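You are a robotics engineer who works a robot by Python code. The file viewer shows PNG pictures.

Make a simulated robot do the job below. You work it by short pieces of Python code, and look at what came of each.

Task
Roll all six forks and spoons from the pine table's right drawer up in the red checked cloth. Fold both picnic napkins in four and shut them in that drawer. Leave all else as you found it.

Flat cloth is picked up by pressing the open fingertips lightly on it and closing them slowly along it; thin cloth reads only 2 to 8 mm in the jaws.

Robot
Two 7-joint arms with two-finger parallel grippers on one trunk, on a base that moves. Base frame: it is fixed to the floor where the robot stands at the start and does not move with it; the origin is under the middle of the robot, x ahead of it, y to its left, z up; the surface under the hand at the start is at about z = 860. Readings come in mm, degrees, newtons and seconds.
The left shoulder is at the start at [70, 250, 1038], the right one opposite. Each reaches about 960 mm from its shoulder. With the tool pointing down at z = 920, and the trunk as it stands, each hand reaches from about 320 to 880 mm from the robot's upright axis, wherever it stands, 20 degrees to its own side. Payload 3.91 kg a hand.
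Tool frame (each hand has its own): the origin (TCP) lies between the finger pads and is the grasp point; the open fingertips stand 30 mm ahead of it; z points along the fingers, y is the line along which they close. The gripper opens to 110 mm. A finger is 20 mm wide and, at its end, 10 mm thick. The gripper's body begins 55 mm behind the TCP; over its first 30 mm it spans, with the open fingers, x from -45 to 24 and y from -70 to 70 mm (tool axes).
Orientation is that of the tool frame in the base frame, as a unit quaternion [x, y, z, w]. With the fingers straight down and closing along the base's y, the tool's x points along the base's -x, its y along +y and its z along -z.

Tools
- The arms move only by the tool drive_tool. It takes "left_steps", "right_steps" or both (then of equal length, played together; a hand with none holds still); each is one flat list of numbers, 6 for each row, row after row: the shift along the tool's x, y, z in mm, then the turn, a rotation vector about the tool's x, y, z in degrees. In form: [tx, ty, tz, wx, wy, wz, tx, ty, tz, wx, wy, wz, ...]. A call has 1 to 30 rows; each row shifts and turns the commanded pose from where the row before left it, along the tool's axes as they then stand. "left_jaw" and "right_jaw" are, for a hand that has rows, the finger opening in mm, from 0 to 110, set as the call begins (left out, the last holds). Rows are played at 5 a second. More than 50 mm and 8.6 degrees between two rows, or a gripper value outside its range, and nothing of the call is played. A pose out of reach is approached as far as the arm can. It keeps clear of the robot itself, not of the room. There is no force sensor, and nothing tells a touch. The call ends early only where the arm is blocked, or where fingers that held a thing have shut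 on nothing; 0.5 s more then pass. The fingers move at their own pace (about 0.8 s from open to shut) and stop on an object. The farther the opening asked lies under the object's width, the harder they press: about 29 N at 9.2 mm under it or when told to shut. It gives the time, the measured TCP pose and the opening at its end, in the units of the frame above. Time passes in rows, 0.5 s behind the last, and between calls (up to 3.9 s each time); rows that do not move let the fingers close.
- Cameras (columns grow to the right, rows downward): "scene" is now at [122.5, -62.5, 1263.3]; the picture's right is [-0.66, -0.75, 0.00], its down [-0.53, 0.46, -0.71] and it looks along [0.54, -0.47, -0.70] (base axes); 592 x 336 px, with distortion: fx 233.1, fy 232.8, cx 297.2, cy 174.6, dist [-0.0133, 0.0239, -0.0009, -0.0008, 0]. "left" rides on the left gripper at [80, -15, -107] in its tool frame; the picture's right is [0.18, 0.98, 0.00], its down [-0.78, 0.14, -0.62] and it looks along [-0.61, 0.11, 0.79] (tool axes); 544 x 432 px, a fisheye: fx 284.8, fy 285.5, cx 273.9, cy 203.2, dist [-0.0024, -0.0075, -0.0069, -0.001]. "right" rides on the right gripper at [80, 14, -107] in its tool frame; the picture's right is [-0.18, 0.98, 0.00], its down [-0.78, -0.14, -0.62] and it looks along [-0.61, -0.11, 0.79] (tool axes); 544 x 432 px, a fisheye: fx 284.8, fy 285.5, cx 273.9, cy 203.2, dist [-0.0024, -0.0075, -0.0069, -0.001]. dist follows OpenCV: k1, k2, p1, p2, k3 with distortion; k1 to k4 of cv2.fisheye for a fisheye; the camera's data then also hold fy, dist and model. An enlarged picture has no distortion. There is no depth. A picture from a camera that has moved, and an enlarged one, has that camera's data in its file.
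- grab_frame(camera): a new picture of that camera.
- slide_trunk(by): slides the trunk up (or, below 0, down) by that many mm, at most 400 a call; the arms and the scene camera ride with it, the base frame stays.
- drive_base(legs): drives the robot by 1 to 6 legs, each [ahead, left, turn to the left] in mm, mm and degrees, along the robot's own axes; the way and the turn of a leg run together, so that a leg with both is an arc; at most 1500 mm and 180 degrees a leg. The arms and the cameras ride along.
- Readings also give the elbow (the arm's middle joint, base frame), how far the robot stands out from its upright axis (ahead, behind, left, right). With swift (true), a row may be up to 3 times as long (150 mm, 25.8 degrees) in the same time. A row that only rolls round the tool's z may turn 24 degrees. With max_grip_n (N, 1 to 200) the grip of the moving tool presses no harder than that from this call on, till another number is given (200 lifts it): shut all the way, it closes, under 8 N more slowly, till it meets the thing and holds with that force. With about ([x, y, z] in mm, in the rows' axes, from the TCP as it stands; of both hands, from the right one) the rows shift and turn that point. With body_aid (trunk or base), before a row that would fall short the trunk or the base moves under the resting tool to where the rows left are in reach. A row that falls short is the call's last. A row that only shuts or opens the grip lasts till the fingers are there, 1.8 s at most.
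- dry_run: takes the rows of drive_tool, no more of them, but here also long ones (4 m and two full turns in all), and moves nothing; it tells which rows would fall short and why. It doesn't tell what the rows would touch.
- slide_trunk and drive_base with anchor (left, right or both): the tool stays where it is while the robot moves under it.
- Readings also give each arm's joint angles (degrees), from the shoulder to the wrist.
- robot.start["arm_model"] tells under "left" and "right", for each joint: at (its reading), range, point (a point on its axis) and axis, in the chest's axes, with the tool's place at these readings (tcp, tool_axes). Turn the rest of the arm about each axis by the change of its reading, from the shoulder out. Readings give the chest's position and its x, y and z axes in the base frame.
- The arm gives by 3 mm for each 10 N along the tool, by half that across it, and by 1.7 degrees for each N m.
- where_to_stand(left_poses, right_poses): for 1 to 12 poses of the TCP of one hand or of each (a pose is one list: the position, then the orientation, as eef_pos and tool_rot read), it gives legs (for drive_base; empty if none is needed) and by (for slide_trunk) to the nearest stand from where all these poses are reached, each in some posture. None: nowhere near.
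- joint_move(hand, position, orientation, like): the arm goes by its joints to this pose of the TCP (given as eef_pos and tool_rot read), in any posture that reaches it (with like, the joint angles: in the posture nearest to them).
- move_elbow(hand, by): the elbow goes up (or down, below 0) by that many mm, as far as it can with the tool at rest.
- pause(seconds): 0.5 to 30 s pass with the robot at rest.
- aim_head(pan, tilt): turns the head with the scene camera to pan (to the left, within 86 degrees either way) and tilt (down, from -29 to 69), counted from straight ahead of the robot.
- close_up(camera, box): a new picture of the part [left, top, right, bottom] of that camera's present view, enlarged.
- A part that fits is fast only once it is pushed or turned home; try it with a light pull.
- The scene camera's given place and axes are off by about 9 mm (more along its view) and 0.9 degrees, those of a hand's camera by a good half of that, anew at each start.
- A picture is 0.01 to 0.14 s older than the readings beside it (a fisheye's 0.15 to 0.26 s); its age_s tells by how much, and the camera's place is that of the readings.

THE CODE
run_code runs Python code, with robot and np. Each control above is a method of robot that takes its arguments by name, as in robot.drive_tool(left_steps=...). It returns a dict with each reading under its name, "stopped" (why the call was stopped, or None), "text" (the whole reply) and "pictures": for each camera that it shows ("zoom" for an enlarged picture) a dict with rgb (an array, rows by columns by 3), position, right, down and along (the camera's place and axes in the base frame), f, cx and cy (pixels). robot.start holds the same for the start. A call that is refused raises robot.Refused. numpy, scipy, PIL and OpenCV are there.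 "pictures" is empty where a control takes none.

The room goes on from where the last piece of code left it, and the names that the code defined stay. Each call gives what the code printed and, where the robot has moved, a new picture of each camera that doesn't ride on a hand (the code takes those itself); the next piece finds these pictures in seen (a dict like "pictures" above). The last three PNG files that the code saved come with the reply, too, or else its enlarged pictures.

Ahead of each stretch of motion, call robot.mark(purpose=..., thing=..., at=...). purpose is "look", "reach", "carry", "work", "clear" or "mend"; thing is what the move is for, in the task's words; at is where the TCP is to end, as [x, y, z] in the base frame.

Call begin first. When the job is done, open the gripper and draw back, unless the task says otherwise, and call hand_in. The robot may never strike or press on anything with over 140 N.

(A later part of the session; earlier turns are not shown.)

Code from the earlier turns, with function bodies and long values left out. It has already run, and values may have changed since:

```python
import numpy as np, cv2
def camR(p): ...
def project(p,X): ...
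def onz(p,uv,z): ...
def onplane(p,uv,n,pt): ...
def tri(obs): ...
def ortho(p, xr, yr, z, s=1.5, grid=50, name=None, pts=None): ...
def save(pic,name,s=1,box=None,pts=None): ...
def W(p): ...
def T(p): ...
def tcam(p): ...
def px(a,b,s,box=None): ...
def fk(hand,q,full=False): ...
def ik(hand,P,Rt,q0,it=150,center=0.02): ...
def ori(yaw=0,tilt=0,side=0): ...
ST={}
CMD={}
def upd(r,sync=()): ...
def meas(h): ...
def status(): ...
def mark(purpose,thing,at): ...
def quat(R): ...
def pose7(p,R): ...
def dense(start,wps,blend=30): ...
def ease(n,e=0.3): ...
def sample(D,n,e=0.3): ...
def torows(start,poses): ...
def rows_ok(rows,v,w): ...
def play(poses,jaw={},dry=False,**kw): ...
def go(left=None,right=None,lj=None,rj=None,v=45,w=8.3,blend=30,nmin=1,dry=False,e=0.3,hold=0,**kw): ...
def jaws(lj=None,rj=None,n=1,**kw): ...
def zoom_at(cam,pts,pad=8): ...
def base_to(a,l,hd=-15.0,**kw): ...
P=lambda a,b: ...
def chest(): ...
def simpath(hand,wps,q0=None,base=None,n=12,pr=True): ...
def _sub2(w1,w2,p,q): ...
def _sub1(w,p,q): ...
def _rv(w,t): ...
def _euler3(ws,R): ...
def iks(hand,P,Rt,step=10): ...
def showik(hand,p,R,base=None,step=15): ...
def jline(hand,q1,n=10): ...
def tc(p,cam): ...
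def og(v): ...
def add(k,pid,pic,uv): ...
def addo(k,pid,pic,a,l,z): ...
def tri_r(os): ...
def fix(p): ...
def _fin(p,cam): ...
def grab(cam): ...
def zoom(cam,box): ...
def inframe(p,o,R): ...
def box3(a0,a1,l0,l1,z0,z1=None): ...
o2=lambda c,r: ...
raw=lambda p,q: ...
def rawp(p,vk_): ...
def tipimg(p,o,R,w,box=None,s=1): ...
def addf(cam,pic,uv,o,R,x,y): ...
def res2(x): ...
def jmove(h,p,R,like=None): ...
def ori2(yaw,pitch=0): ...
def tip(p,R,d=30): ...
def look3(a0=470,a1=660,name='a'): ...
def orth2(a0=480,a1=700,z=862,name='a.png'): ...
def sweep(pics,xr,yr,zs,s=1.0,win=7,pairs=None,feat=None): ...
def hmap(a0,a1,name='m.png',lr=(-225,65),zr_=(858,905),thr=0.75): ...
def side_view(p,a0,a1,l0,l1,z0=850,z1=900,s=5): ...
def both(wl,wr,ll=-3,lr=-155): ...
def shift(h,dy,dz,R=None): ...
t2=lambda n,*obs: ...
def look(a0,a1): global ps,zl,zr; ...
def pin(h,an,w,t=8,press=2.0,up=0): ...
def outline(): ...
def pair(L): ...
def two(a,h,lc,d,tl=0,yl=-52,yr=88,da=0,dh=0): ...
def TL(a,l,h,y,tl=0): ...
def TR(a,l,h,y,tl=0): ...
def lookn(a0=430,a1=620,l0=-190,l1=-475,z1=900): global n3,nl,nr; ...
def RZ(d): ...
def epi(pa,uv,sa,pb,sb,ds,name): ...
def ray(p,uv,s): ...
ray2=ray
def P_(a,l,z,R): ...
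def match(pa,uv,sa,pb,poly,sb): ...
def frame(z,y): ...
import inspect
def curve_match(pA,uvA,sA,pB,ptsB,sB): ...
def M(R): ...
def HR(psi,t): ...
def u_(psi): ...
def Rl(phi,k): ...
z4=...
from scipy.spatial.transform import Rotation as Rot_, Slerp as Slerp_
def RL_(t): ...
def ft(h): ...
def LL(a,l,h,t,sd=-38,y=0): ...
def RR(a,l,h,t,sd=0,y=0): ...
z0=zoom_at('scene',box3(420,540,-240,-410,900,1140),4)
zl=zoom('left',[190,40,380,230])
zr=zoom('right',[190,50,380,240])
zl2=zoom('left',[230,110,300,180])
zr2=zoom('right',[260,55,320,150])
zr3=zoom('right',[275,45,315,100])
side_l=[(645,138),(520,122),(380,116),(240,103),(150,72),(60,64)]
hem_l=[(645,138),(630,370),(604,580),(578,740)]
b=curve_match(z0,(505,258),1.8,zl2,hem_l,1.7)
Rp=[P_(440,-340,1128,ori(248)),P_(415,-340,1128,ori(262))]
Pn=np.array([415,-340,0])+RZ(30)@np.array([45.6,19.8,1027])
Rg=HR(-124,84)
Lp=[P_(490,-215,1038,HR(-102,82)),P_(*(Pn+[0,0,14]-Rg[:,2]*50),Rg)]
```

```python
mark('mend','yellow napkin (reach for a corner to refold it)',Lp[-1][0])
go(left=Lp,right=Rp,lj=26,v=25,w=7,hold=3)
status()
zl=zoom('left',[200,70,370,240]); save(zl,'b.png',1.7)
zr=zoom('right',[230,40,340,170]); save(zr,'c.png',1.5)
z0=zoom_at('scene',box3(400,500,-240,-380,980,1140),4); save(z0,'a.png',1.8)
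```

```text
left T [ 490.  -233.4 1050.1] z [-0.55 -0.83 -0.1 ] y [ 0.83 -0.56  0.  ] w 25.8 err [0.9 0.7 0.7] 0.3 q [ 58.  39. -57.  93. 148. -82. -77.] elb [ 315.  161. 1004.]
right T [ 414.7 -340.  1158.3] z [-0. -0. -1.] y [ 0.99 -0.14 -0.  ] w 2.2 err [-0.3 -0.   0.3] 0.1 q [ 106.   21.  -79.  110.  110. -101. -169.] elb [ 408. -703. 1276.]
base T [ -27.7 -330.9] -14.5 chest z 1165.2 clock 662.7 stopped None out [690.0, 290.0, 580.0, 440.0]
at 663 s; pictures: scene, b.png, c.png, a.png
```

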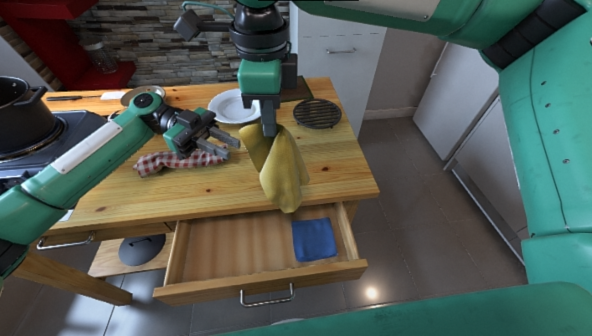

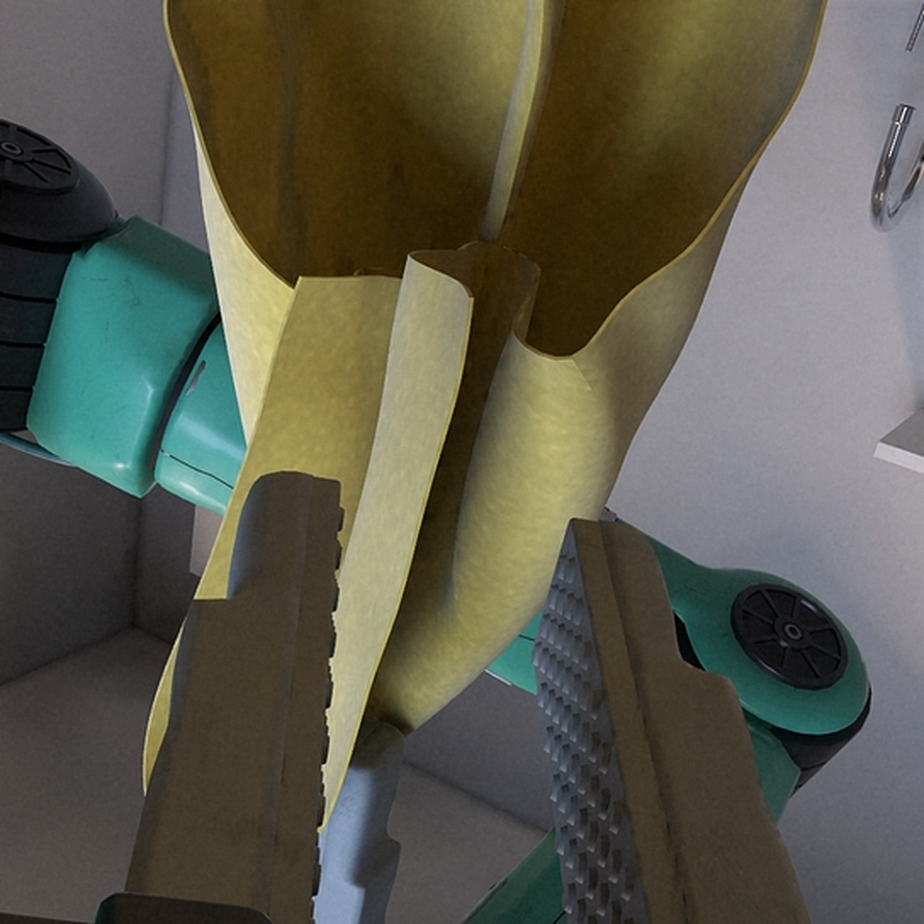

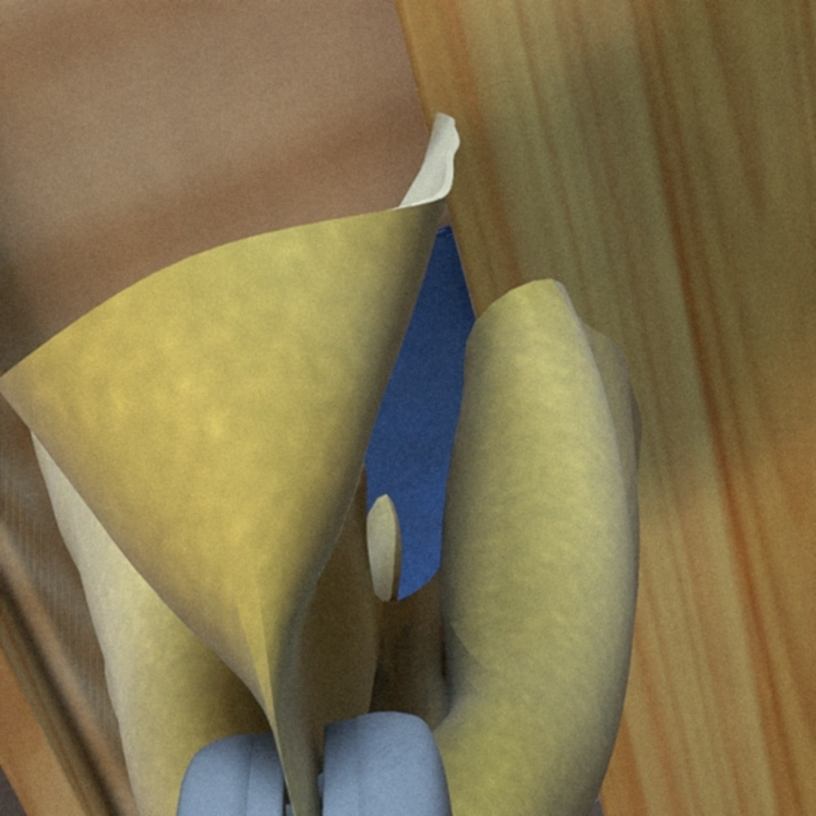

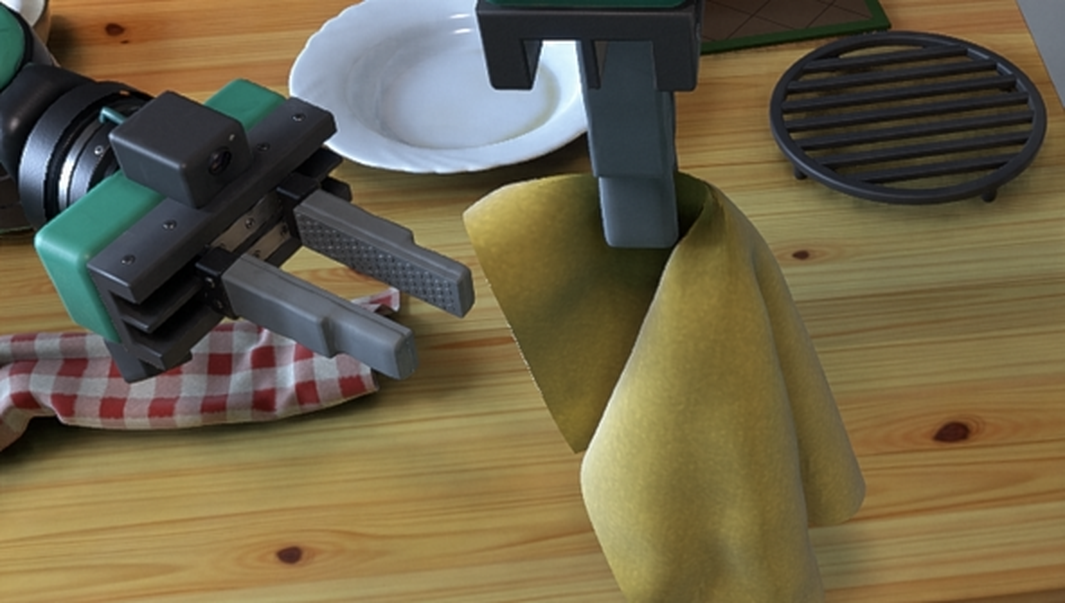

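```python
p,Rm=meas('left')[:2]
Pc=t2('P',(zl,(471,296),1.7),(zr,(438,113),1.5)); print((Rm.T@(Pc-p)).round(1))
Qc=t2('Q',(zl,(299,277),1.7),(z0,(577,452),1.8)); print((Rm.T@(Qc-p)).round(1))
for uv in [(471,296),(455,279),(430,267),(410,257),(466,370),(445,440)]:
    o,d=ray2(zl,uv,1.7); o=Rm.T@(o-p); d=Rm.T@d
    print(uv,[(o+d*(Z-o[2])/d[2]).round(1).tolist() for Z in (76,82,92,102)])
```

```text
P [ 444.5 -301.2 1028.3] [1.7, 1.7]
[13.5 -0.1 83.4]
Q [ 410.3 -308.9 1035.7] [1.2, 1.2]
[  3.4 -24.3 107.9]
(471, 296) [[16.0, 0.7, 76.0], [13.8, 1.4, 82.0], [10.2, 2.6, 92.0], [6.5, 3.8, 102.0]]
(455, 279) [[17.9, -1.9, 76.0], [15.8, -1.3, 82.0], [12.3, -0.3, 92.0], [8.7, 0.8, 102.0]]
(430, 267) [[18.9, -5.6, 76.0], [16.9, -5.1, 82.0], [13.4, -4.3, 92.0], [9.9, -3.4, 102.0]]
(410, 257) [[19.8, -8.6, 76.0], [17.8, -8.2, 82.0], [14.3, -7.5, 92.0], [10.9, -6.8, 102.0]]
(466, 370) [[5.3, 2.2, 76.0], [2.7, 3.0, 82.0], [-1.5, 4.3, 92.0], [-5.7, 5.5, 102.0]]
(445, 440) [[-6.0, 1.4, 76.0], [-8.9, 2.1, 82.0], [-13.7, 3.3, 92.0], [-18.5, 4.6, 102.0]]
at 663 s; pictures: none, as the robot has not moved
```

```python
pc=CMD['left'][0].copy(); Rc=CMD['left'][1]
tgt=pc+Rc@np.array([1,-3,74.])
mark('mend','yellow napkin (take a corner)',tgt)
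go(left=[(pc+Rc@np.array([0.5,-2,40.]),Rc),(tgt,Rc)],lj=22,v=14,hold=1)
status()
zl=zoom('left',[200,90,370,260]); save(zl,'b.png',1.6)
zr=zoom('right',[230,30,340,170]); save(zr,'c.png',1.5)
```

```text
left T [ 446.6 -292.3 1041.1] z [-0.55 -0.83 -0.1 ] y [ 0.83 -0.56  0.  ] w 21.8 err [1.1 1.1 0.5] 0.3 q [ 56.  37. -59. 101. 144. -72. -74.] elb [318. 145. 988.]
right T [ 414.8 -340.2 1158.3] z [-0. -0. -1.] y [ 0.99 -0.14 -0.  ] w 2.2 err [-0.2 -0.2  0.3] 0.1 q [ 106.   21.  -79.  110.  110. -101. -169.] elb [ 408. -703. 1276.]
base T [ -27.7 -330.9] -14.5 chest z 1165.4 clock 664.9 stopped None out [640.0, 290.0, 560.0, 440.0]
at 666 s; pictures: scene, b.png, c.png
```

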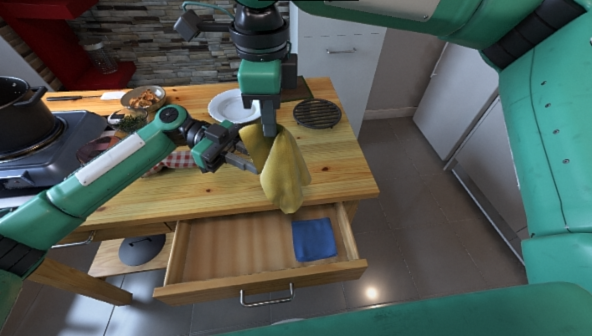

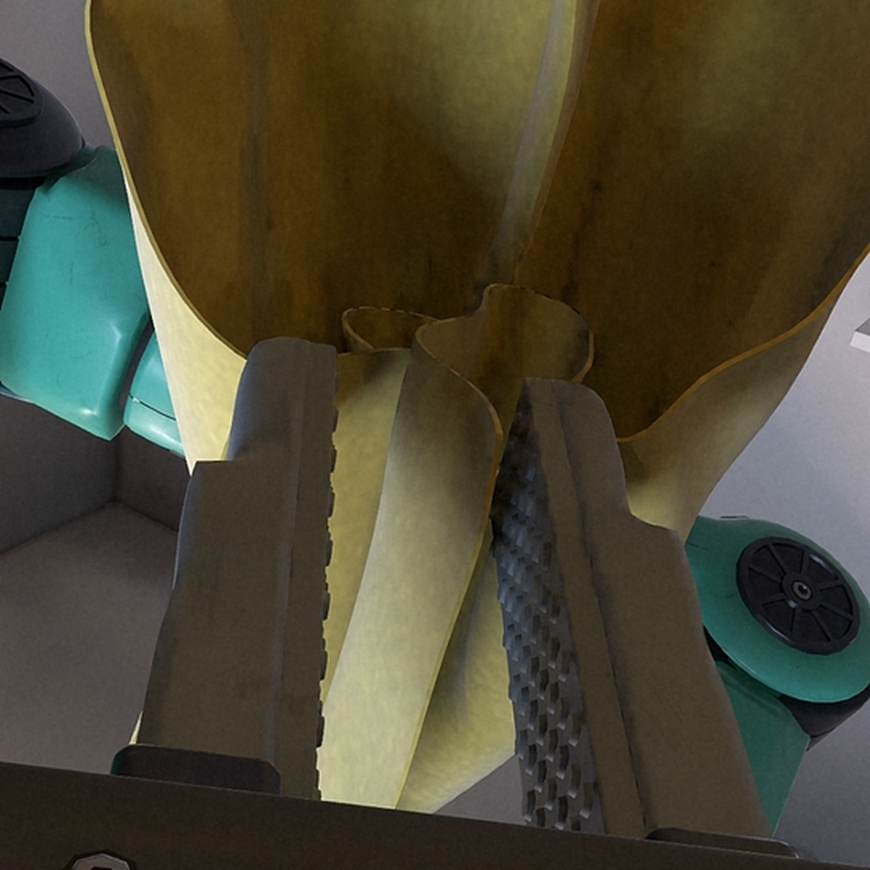

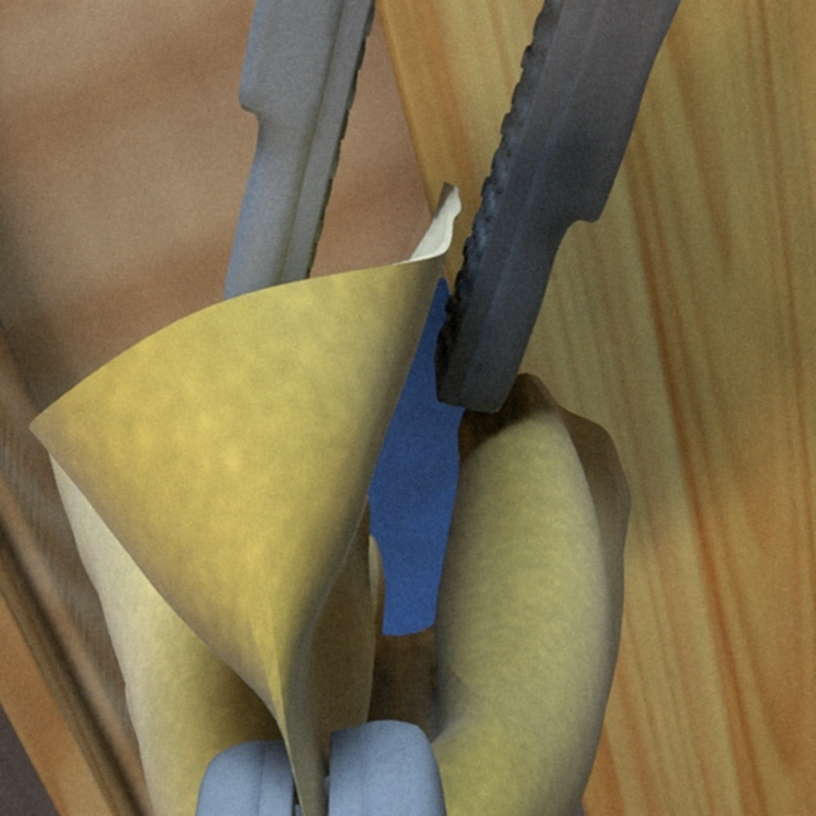

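```python
jaws(lj=0,max_grip_n=20)
status()
zl=zoom('left',[200,90,370,260]); save(zl,'b.png',1.4)
def HL(psi,t,roll): return HR(psi,t)@Rot_.from_rotvec([0,0,np.radians(roll)]).as_matrix()
LB=[P_(440,-295,1105,HL(-116,80,-35)),P_(450,-268,1180,HL(-105,75,-78))]
RB=[P_(438,-352,1165,ori(254)),P_(470,-368,1190,ori(240))]
LC=[P_(460,-272,1205,HL(-99,72,-115)),P_(472,-282,1222,HL(-94,75,-150)),P_(480,-290,1228,HL(-90,80,-180))]
RC=[P_(490,-435,1185,ori(195)),P_(500,-470,1100,ori(130,0,30)),P_(495,-430,1025,HR(90,68))]
go(left=LB+LC,right=RB+RC,dry=True)
```

```text
left T [ 446.9 -292.2 1040.7] z [-0.55 -0.83 -0.1 ] y [ 0.83 -0.56 -0.  ] w 1.8 err [1.4 1.1 0.1] 0.6 q [ 56.  37. -59. 101. 144. -72. -74.] elb [318. 145. 987.]
right T [ 414.8 -340.2 1158.3] z [-0. -0. -1.] y [ 0.99 -0.14 -0.  ] w 2.2 err [-0.2 -0.2  0.3] 0.1 q [ 106.   21.  -79.  110.  110. -101. -169.] elb [ 408. -703. 1276.]
base T [ -27.7 -330.9] -14.5 chest z 1165.4 clock 667.3 stopped None out [640.0, 290.0, 560.0, 440.0]
DRY every row is in reach
at 667 s; pictures: scene, b.png
```

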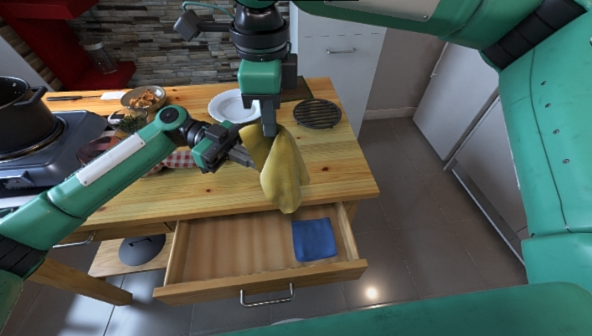

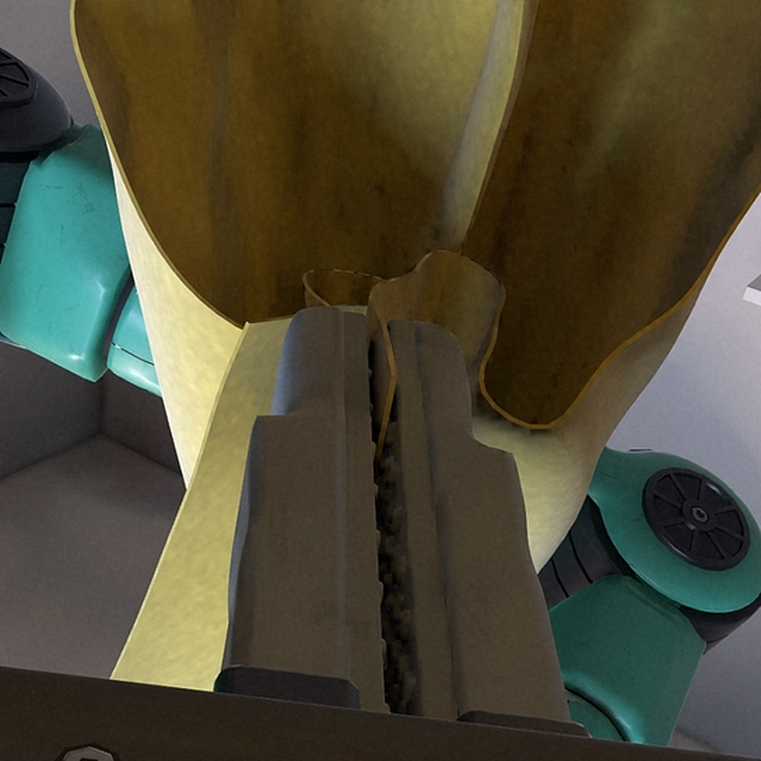

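```python
RB=[P_(436,-350,1165,ori(254)),P_(462,-350,1192,ori(240))]
mark('mend','yellow napkin (hang it from the corner)',LC[-1][0])
go(left=LB,right=RB,v=35,w=8.3)
jaws(rj=26)
go(left=LC,right=RC,v=35,w=8.3,hold=4)
status()
z0=zoom_at('scene',box3(430,540,-230,-380,900,1230),6); save(z0,'a.png',1.8)
z2=zoom('right',[180,25,390,235]); save(z2,'b.png',1.8)
l=grab('left'); save(l,'l.png',1.5)
```

```text
left T [ 481.8 -259.6 1233.6] z [-0.   -0.99 -0.17] y [-1.  0. -0.] w 1.8 err [1.8 0.8 0.4] 0.2 q [ 88.  53. -70. 115. 145. -38. 132.] elb [ 291.  230. 1161.]
right T [ 495.  -457.7 1036.1] z [ 0.    0.92 -0.38] y [-1.  0.  0.] w 26.2 err [ 0.   0.1 -0.1] 0.4 q [ 80.  61. -87. 114. 142. -40. -66.] elb [ 256. -919. 1132.]
base T [ -27.7 -330.9] -14.5 chest z 1165.3 clock 679.6 stopped None out [580.0, 290.0, 640.0, 660.0]
at 680 s; pictures: scene, a.png, b.png, l.png
```

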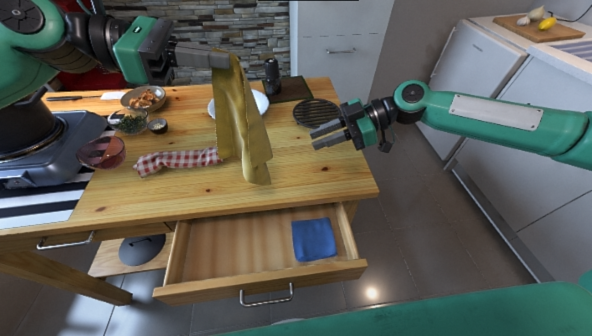

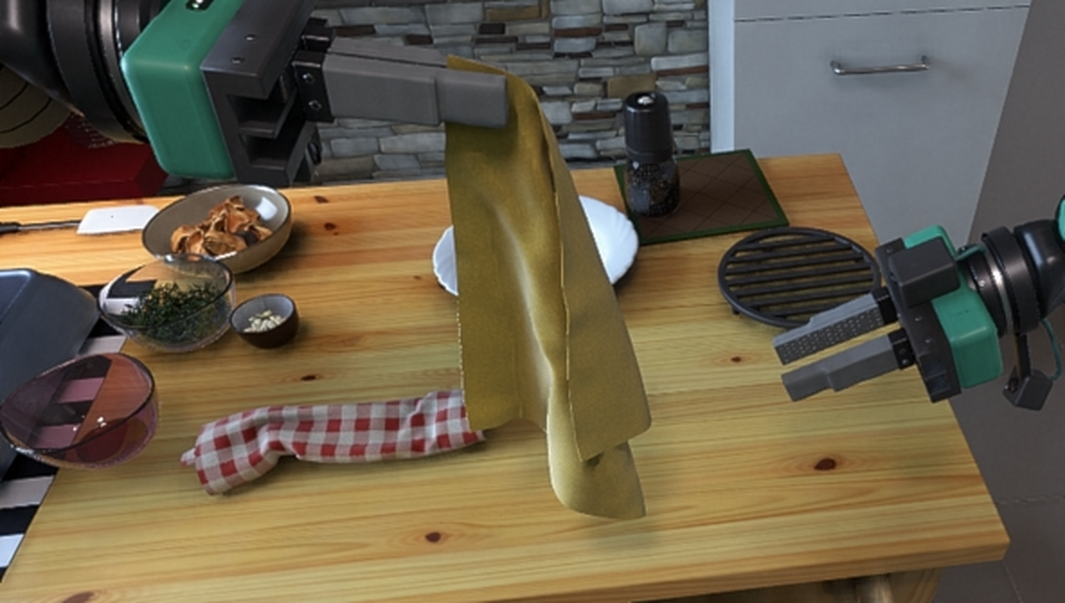

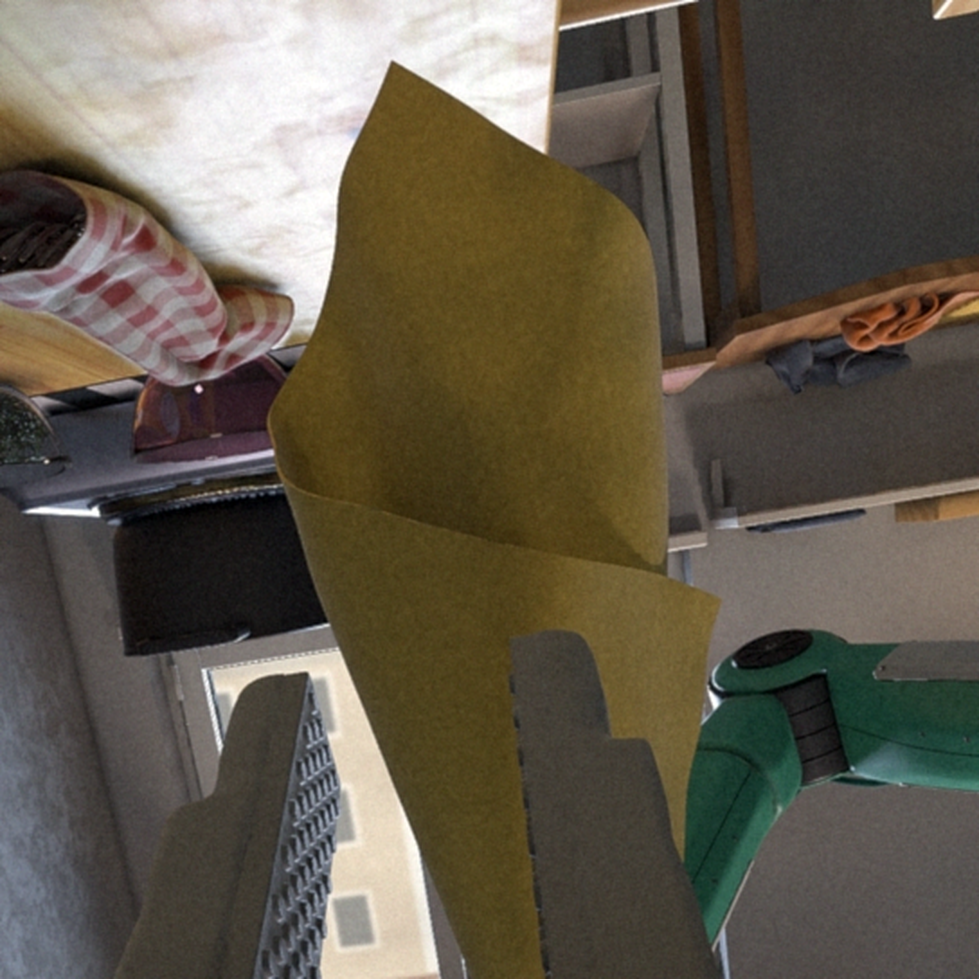

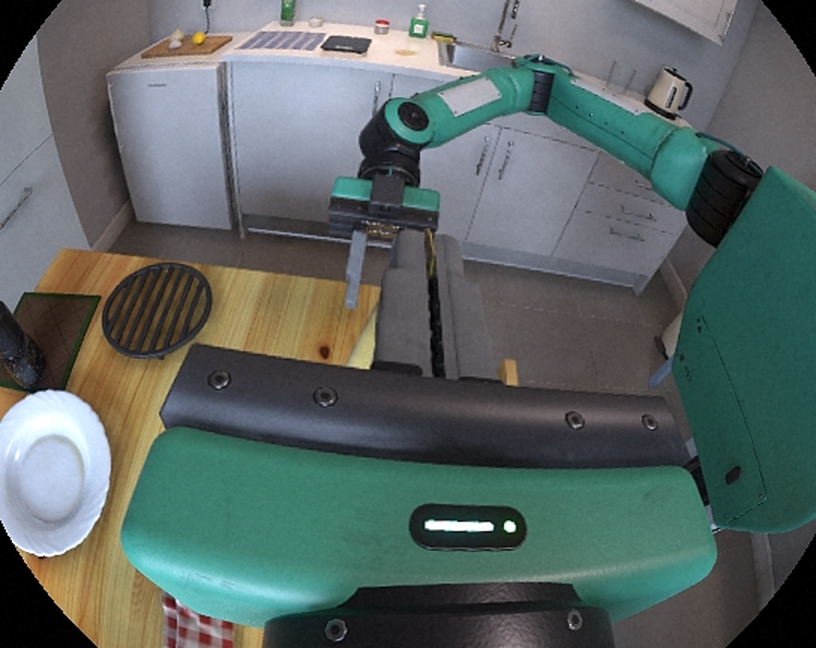

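```python
Lp=[P_(540,-282,1230,HL(-40,80,-180)),P_(600,-270,1232,HL(14,80,-180))]
Rp=[P_(505,-395,1022,HR(66,75)),P_(520,-318,1020,HR(34,83))]
go(left=Lp,right=Rp,dry=True,v=25,w=7)
go(left=Lp+[Lp[-1]],right=Rp+[P_(600,-268,1010,HR(25,84))],dry=True)
```

```text
DRY left hand would fall short: row 12, 13, 14, 15, 16, 17, 18, 19 (row 12: the arm would meet the robot's body; short by 7.0 mm and 7.0 degrees; another posture of the arm reaches the last pose; with body_aid the robot looks for a place from which the rows are in reach)
DRY left hand would fall short: row 10, 11, 12, 13, 14, 15, 16 (row 10: the arm would meet the robot's body; short by 8.0 mm and 7.0 degrees; another posture of the arm reaches the last pose; with body_aid the robot looks for a place from which the rows are in reach)
at 680 s; pictures: scene
```

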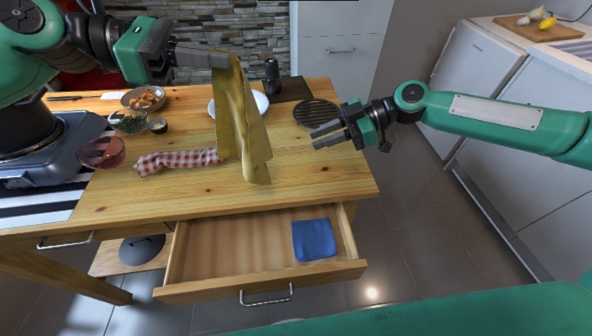

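```python
for E,az,t in [((650,-230,1240),14,80),((650,-170,1245),14,80),((620,-170,1245),14,70),((660,-260,1232),5,75),((680,-270,1232),10,80)]:
    E=np.array(E,float)
    Lp=[P_(*(0.35*np.array([480,-290,1228])+0.65*E),HL(-42,t,-180)),P_(*E,HL(az,t,-180))]
    Q=E-20*u_(az)-[0,0,220]
    Rp=[P_(*(0.5*np.array([495,-430,1025])+0.5*(Q-u_(32)*75)),HR(64,75)),P_(*(Q-u_(32)*75),HR(32,83))]
    print('--',E,az,t); go(left=Lp+[Lp[-1]],right=Rp+[P_(*(Q+u_(25)*22),HR(25,84))],dry=True)
```

```text
-- [ 650. -230. 1240.] 14 80
DRY left hand would fall short: row 12, 13, 14, 15, 16 (row 12: the arm would meet the robot's body; short by 8.0 mm and 8.0 degrees; another posture of the arm reaches the last pose; with body_aid the robot looks for a place from which the rows are in reach)
-- [ 650. -170. 1245.] 14 80
DRY left hand would fall short: row 14, 15, 16 (row 14: the arm would meet the robot's body; short by 6.0 mm and 6.0 degrees; another posture of the arm reaches the last pose; with body_aid the robot looks for a place from which the rows are in reach)
-- [ 620. -170. 1245.] 14 70
DRY left hand would fall short: row 13, 14 (row 13: the arm would meet the robot's body; short by 3.0 mm and 4.0 degrees; another posture of the arm reaches the last pose; with body_aid the robot looks for a place from which the rows are in reach)
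right hand would fall short: row 13 (row 13: the arm would meet the other arm; short by 13.0 mm and 2.0 degrees; another posture of the arm reaches the last pose; with body_aid the robot looks for a place from which the rows are in reach)
-- [ 660. -260. 1232.] 5 75
DRY left hand would fall short: row 11, 12, 13, 14, 15 (row 11: the arm would meet the robot's body; short by 10.0 mm and 8.0 degrees; another posture of the arm reaches the last pose; with body_aid the robot looks for a place from which the rows are in reach)
-- [ 680. -270. 1232.] 10 80
DRY left hand would fall short: row 11, 12, 13, 14, 15, 16 (row 11: the arm would meet the robot's body; short by 9.0 mm and 7.0 degrees; another posture of the arm reaches the last pose; with body_aid the robot looks for a place from which the rows are in reach)
at 680 s; pictures: scene
```

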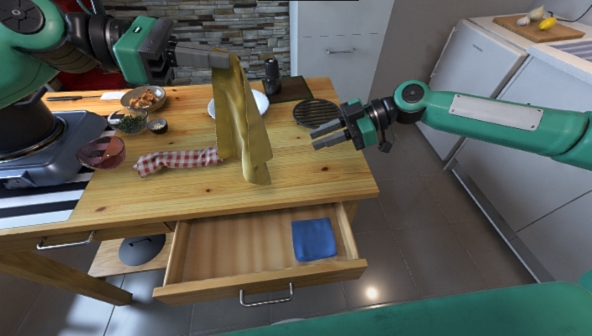

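```python
for E,az,t,psi in [((650,-300,1232),-28,80,0),((650,-340,1232),-30,80,-5),((620,-330,1232),-25,80,0),((660,-300,1232),-22,85,0)]:
    E=np.array(E,float)
    Lp=[P_(*(0.4*np.array([480,-290,1228])+0.6*E),HL(-58,t,-180)),P_(*E,HL(az,t,-180))]
    Q=E-20*u_(az)-[0,0,220]
    Rp=[P_(*(0.5*np.array([495,-430,1025])+0.5*(Q-u_(psi)*75)+[-10,-15,0]),HR(52,75)),P_(*(Q-u_(psi)*75),HR(psi+6,83))]
    print('--',E,az,t); go(left=Lp+[Lp[-1]],right=Rp+[P_(*(Q+u_(psi)*22),HR(psi,84))],dry=True)
```

```text
-- [ 650. -300. 1232.] -28 80
DRY every row is in reach
-- [ 650. -340. 1232.] -30 80
DRY left hand would fall short: row 15 (row 15: joint 3, 5 at its end (1 is at the shoulder); short by 6.0 mm and 4.0 degrees; another posture of the arm reaches the last pose; with body_aid the robot looks for a place from which the rows are in reach)
-- [ 620. -330. 1232.] -25 80
DRY left hand would fall short: row 13, 14, 15 (row 13: the arm would meet the robot's body; short by 4.0 mm and 2.0 degrees; another posture of the arm reaches the last pose; with body_aid the robot looks for a place from which the rows are in reach)
-- [ 660. -300. 1232.] -22 85
DRY left hand would fall short: row 15 (row 15: the arm would meet the robot's body; short by 4.0 mm and 2.0 degrees; another posture of the arm reaches the last pose; with body_aid the robot looks for a place from which the rows are in reach)
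at 680 s; pictures: scene
```

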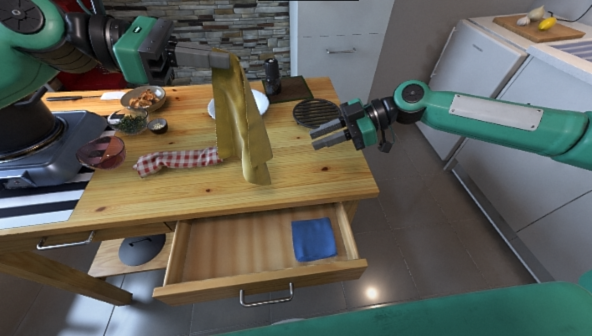

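```python
E=np.array([650,-300,1232.]); az=-34; psi=-2
Lp=[P_(*(0.4*np.array([480,-290,1228])+0.6*E),HL(-60,80,-180)),P_(*E,HL(az,80,-180))]
Q=E-20*u_(az)-[0,0,220]
Rp=[P_(*(0.5*np.array([495,-430,1025])+0.5*(Q-u_(psi)*70)+[-10,-15,0]),HR(50,75)),P_(*(Q-u_(psi)*70),HR(psi+4,83))]
mark('mend','yellow napkin (reach for its second corner)',Rp[-1][0])
go(left=Lp,right=Rp,v=25,w=7,hold=4)
status()
z4=zoom('right',[190,60,380,250]); save(z4,'b.png',1.8)
z0=zoom_at('scene',box3(600,700,-230,-380,900,1100),6); save(z0,'a.png',1.8)
```

```text
STOPPED clock: 686.3
left_eef_pos: [518.3, -427.0, 1236.9]
left_tool_rot: [0.679, -0.356, 0.565, 0.305]
left_width: 1.8
left_joint angles: [48.9, -7.4, -7.0, 115.6, 30.7, -86.7, 173.2]
left_elbow: [306.1, -220.0, 919.9]
right_eef_pos: [427.0, -438.5, 1018.5]
right_tool_rot: [0.011, 0.76, -0.015, 0.65]
right_width: 26.2
right_joint angles: [29.9, 10.8, -53.2, 125.3, -25.4, -74.8, 44.9]
right_elbow: [77.0, -681.9, 829.2]
left joints allow a turn about the tool's z of: [360.0, 0.0]
right joints allow a turn about the tool's z of: [70.0, -330.0]
trunk travel left (down, up): [-601.0, 339.0]
robot x, y, heading: [-112.3, -312.3, -14.5]
stands out: [670.0, 290.0, 320.0, 390.0]
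chest position: [-109.5, -314.2, 1165.5]
chest axes: [[0.9676, -0.2526, -0.0034], [0.2526, 0.9676, 0.0002], [0.0033, -0.0011, 1.0]]
head pan, tilt: [-8.0, 50.0]
stopped in row 16 (right hand): the arm was blocked; the commanded pose is now the measured one
Traceback (most recent call last):
  File "code283", line 6, in <module>
    go(left=Lp,right=Rp,v=25,w=7,hold=4)
    ~~^^^^^^^^^^^^^^^^^^^^^^^^^^^^^^^^^^
RuntimeError: stopped: stopped in row 16 (right hand): the arm was blocked; the commanded pose is now the measured one
at 686 s; pictures: scene
```

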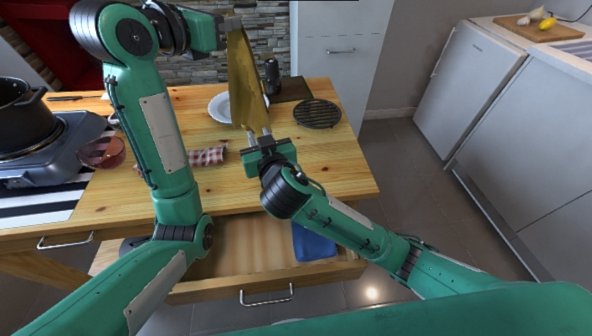

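```python
status()
print({h:(CMD[h][0].round(1),meas(h)[0].round(1)) for h in CMD})
s=grab('scene'); save(s,'s.png',2)
zs=zoom('scene',[300,190,480,320]); save(zs,'a.png',1.8)
r=grab('right'); save(r,'r.png',1.8)
print('drawer corners',onz(s,(153.5,288),828).round(),onz(s,(366,260),828).round())
```

```text
left T [ 611.2 -278.3 1236.9] z [ 0.74 -0.65 -0.18] y [-0.65 -0.76  0.01] w 1.8 err [0. 0. 0.] 0.0 q [ 49.  -7.  -7. 116.  31. -87. 173.] elb [ 353. -133.  920.]
right T [ 525.9 -313.  1018.5] z [ 0.96  0.22 -0.15] y [-0.22  0.97 -0.01] w 26.2 err [0. 0. 0.] 0.0 q [ 30.  11. -53. 125. -25. -75.  45.] elb [ 251. -639.  829.]
base T [ -27.6 -330.7] -14.5 chest z 1165.5 clock 686.3 stopped stopped in row 16 (right hand): the arm was blocked; the commanded pose is now the measured one out [670.0, 290.0, 320.0, 390.0]
{'left': (array([ 611.2, -278.3, 1236.9]), array([ 611.2, -278.3, 1236.9])), 'right': (array([ 525.9, -313. , 1018.5]), array([ 525.9, -313. , 1018.5]))}
drawer corners [280. -49. 828.] [ 278. -537.  828.]
at 689 s; pictures: s.png, a.png, r.png
```

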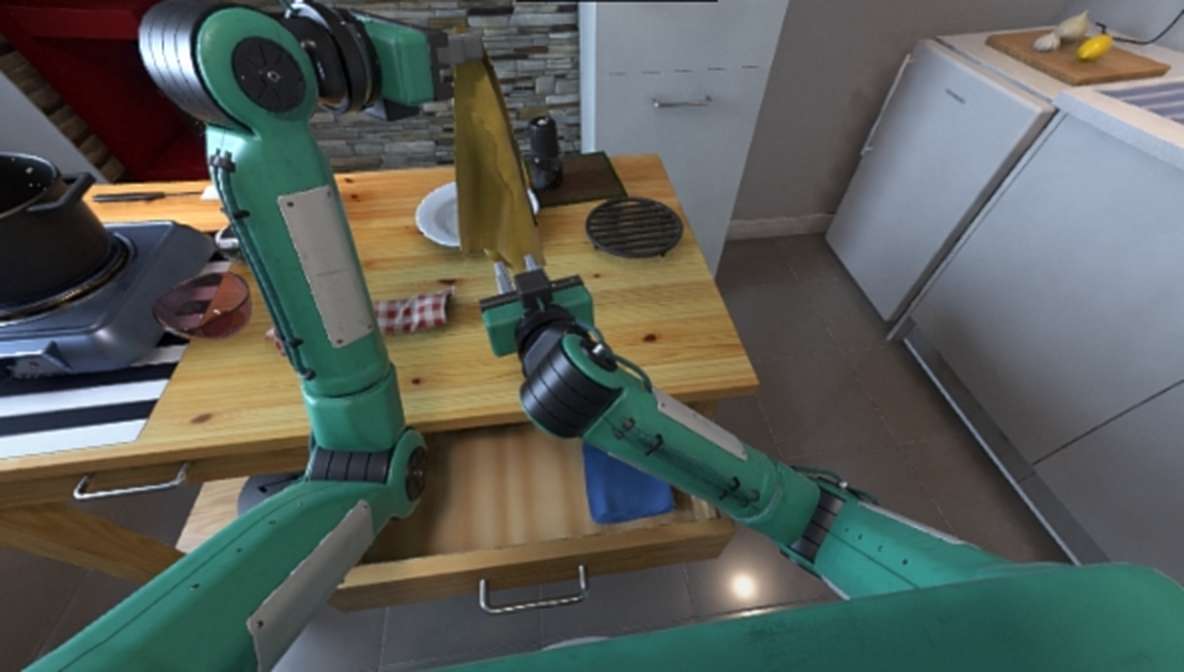

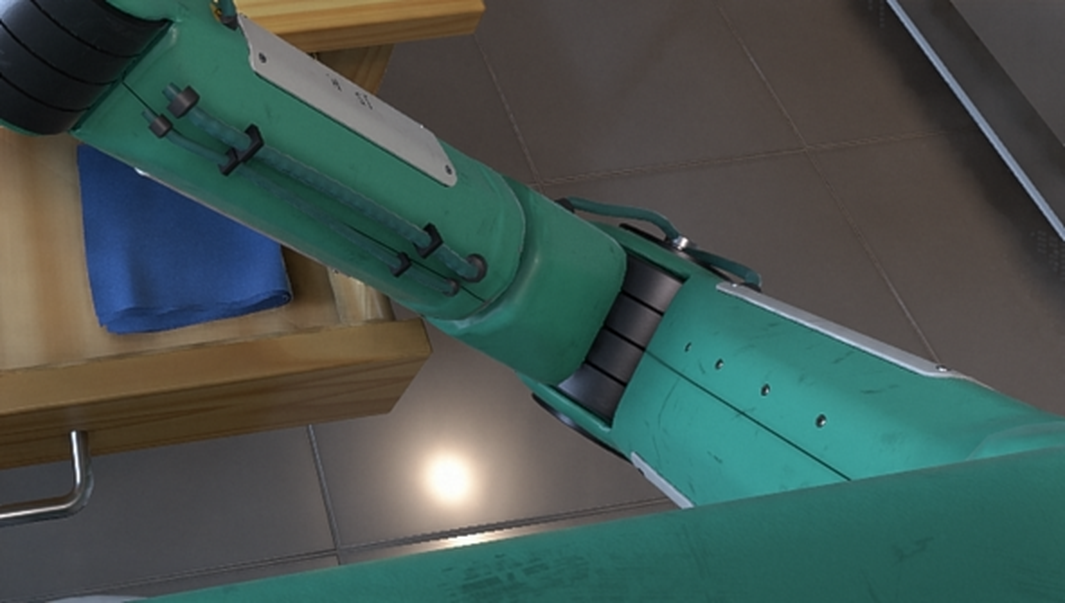

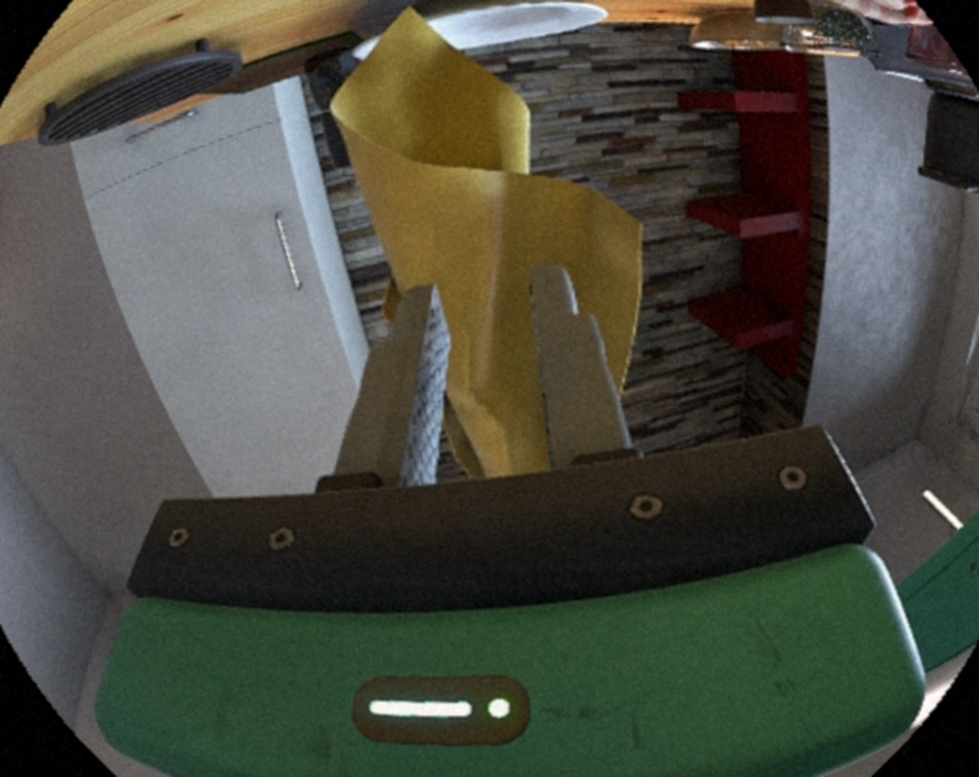

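```python
import types
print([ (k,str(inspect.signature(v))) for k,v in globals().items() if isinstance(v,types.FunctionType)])
print(list(ST.keys()))
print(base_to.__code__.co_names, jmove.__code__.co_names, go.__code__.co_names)
z4=zoom('right',[170,70,370,270]); save(z4,'b.png',1.7)
z0=zoom_at('scene',box3(600,700,-260,-380,900,1100),6); save(z0,'a.png',1.8)
```

```text
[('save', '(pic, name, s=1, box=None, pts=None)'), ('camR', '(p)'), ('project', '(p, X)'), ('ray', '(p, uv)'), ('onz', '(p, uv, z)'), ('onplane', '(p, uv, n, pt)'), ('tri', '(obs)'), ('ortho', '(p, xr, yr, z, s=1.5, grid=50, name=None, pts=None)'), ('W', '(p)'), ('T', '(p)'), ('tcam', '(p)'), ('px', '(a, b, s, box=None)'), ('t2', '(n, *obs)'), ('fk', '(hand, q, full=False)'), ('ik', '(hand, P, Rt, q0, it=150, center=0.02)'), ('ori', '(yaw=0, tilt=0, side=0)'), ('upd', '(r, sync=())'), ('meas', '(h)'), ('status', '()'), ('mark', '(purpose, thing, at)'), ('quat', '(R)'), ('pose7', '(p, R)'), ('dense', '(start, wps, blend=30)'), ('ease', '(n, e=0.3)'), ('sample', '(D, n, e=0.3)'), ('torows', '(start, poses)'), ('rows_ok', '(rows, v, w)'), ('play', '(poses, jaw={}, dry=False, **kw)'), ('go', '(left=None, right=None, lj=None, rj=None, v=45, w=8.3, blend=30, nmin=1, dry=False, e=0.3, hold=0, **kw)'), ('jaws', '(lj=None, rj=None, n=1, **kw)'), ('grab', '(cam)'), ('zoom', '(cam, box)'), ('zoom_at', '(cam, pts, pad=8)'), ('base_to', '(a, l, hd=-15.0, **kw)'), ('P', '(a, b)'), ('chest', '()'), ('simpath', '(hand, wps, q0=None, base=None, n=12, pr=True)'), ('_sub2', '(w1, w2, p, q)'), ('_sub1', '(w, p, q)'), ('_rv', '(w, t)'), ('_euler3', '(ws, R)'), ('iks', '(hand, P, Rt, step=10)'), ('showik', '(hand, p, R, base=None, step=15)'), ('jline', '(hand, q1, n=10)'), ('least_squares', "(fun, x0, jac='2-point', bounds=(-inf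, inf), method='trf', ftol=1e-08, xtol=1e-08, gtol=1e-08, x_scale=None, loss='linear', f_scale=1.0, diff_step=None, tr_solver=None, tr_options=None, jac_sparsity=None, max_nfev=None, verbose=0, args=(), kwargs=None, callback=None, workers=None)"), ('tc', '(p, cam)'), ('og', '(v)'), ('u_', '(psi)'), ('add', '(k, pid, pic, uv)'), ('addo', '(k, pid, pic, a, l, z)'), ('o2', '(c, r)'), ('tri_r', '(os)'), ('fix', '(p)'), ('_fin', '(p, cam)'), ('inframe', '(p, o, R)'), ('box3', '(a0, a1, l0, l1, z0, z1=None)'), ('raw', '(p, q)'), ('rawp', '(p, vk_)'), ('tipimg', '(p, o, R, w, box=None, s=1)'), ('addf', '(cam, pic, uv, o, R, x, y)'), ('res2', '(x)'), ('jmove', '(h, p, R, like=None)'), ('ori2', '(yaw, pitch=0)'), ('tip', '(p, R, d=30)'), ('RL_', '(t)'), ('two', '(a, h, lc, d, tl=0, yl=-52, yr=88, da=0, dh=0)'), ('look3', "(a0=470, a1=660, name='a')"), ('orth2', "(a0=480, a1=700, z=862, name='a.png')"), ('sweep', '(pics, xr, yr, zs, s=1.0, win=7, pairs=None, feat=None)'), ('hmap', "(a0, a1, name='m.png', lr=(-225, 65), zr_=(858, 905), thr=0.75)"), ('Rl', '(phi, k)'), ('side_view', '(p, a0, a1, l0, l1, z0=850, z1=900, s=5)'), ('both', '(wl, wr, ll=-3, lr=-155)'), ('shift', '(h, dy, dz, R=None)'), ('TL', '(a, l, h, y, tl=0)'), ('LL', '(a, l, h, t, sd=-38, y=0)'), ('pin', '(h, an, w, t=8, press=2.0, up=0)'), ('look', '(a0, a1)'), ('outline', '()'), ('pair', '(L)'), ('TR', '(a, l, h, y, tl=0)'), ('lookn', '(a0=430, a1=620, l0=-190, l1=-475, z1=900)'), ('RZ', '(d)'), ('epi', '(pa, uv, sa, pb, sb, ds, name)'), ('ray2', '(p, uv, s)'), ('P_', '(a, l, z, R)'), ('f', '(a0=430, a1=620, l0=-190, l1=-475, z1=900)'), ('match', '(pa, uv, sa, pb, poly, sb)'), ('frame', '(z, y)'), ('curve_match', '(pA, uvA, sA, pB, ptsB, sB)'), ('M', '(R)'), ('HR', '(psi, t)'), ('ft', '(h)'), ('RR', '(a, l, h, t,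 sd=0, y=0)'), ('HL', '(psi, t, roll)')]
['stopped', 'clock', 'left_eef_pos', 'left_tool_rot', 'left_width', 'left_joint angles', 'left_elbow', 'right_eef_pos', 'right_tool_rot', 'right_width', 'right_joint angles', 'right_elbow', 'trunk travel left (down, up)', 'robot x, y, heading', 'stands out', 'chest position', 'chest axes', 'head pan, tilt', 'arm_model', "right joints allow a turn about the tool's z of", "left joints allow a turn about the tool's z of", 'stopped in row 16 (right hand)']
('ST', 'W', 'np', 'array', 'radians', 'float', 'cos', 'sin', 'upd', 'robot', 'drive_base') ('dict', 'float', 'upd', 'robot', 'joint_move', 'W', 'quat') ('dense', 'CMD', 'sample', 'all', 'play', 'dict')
at 689 s; pictures: b.png, a.png
```

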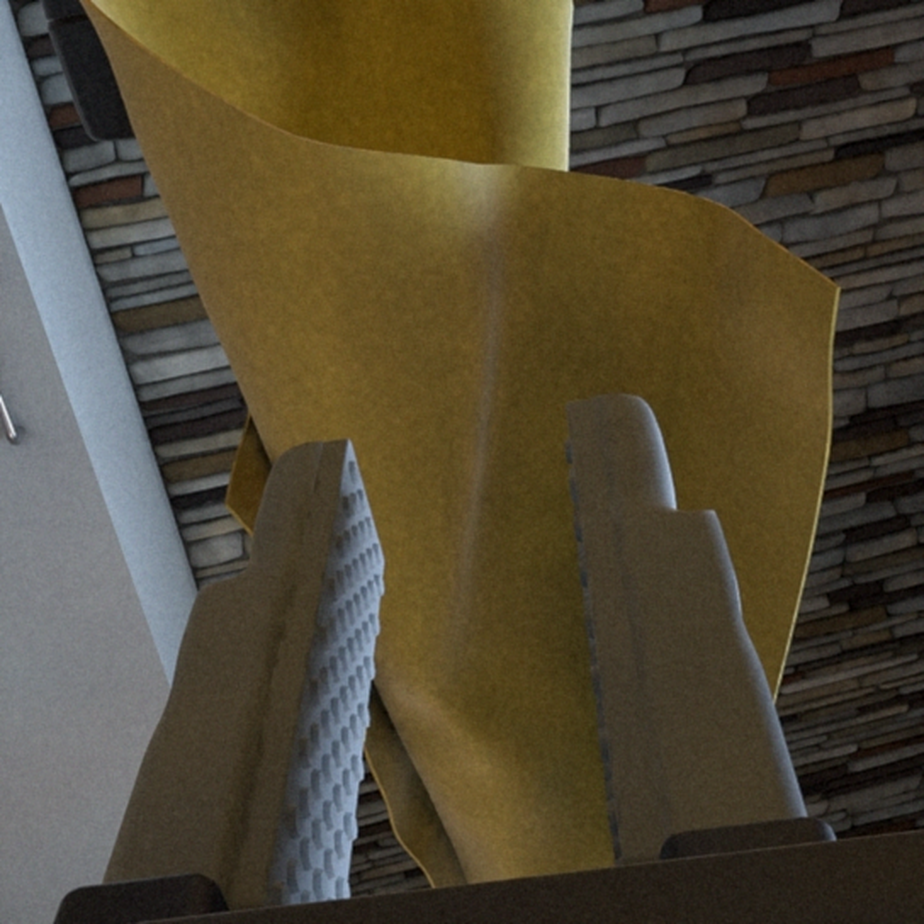

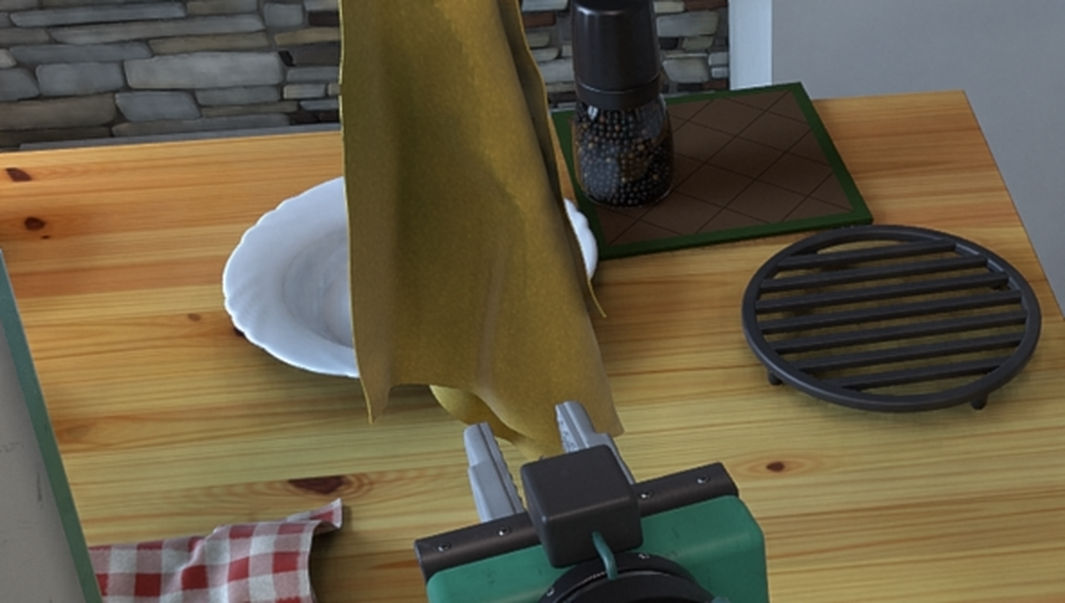

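```python
Qc=t2('Q',(z0,(371,422),1.8),(z4,(839,289),1.7)); Sc=t2('S',(z0,(605,317),1.8),(z4,(226,503),1.7))
low=[(371,422),(381,410),(392,390),(410,383),(440,385),(470,392)]
for uv in [(810,266),(775,241),(740,215),(700,197),(650,184),(570,172)]:
    b=curve_match(z4,uv,1.7,z0,low,1.8); print(uv,b[1].round(1),round(b[0],2),b[2].round())
hem=[(371,422),(360,375),(352,300),(345,180),(341,50)]
for uv in [(833,370),(828,460),(808,570),(778,690)]:
    b=curve_match(z4,uv,1.7,z0,hem,1.8); print('hem',uv,b[1].round(1),round(b[0],2),b[2].round())
zs=zoom_at('scene',box3(Sc[0]-15,Sc[0]+30,Sc[1]+20,Sc[1]-20,Sc[2]-10,Sc[2]+40),3); save(zs,'a.png',1.8)
```

```text
Q [ 580.6 -243.2 1006.9] [0.2, 0.2]
S [ 609.7 -342.6 1028.8] [0.2, 0.2]
(810, 266) [ 587.2 -244.4 1004.3] 0.0 [375. 417.]
(775, 241) [ 596.1 -246.2 1001.6] 0.0 [382. 408.]
(740, 215) [ 606.4 -247.6  998.7] 0.0 [388. 398.]
(700, 197) [ 615.7 -250.9  996.3] 0.0 [398. 388.]
(650, 184) [ 621.5 -257.7  993.5] 0.0 [415. 383.]
(570, 172) [ 623.  -271.2  989.1] 0.0 [448. 387.]
hem (833, 370) [ 582.3 -243.4 1019.9] 0.0 [365. 394.]
hem (828, 460) [ 582.1 -244.5 1034.7] 0.2 [359. 365.]
hem (808, 570) [ 586.8 -246.6 1056.7] 0.0 [353. 310.]
hem (778, 690) [ 592.8 -250.6 1084.3] 0.2 [348. 238.]
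at 689 s; pictures: a.png
```

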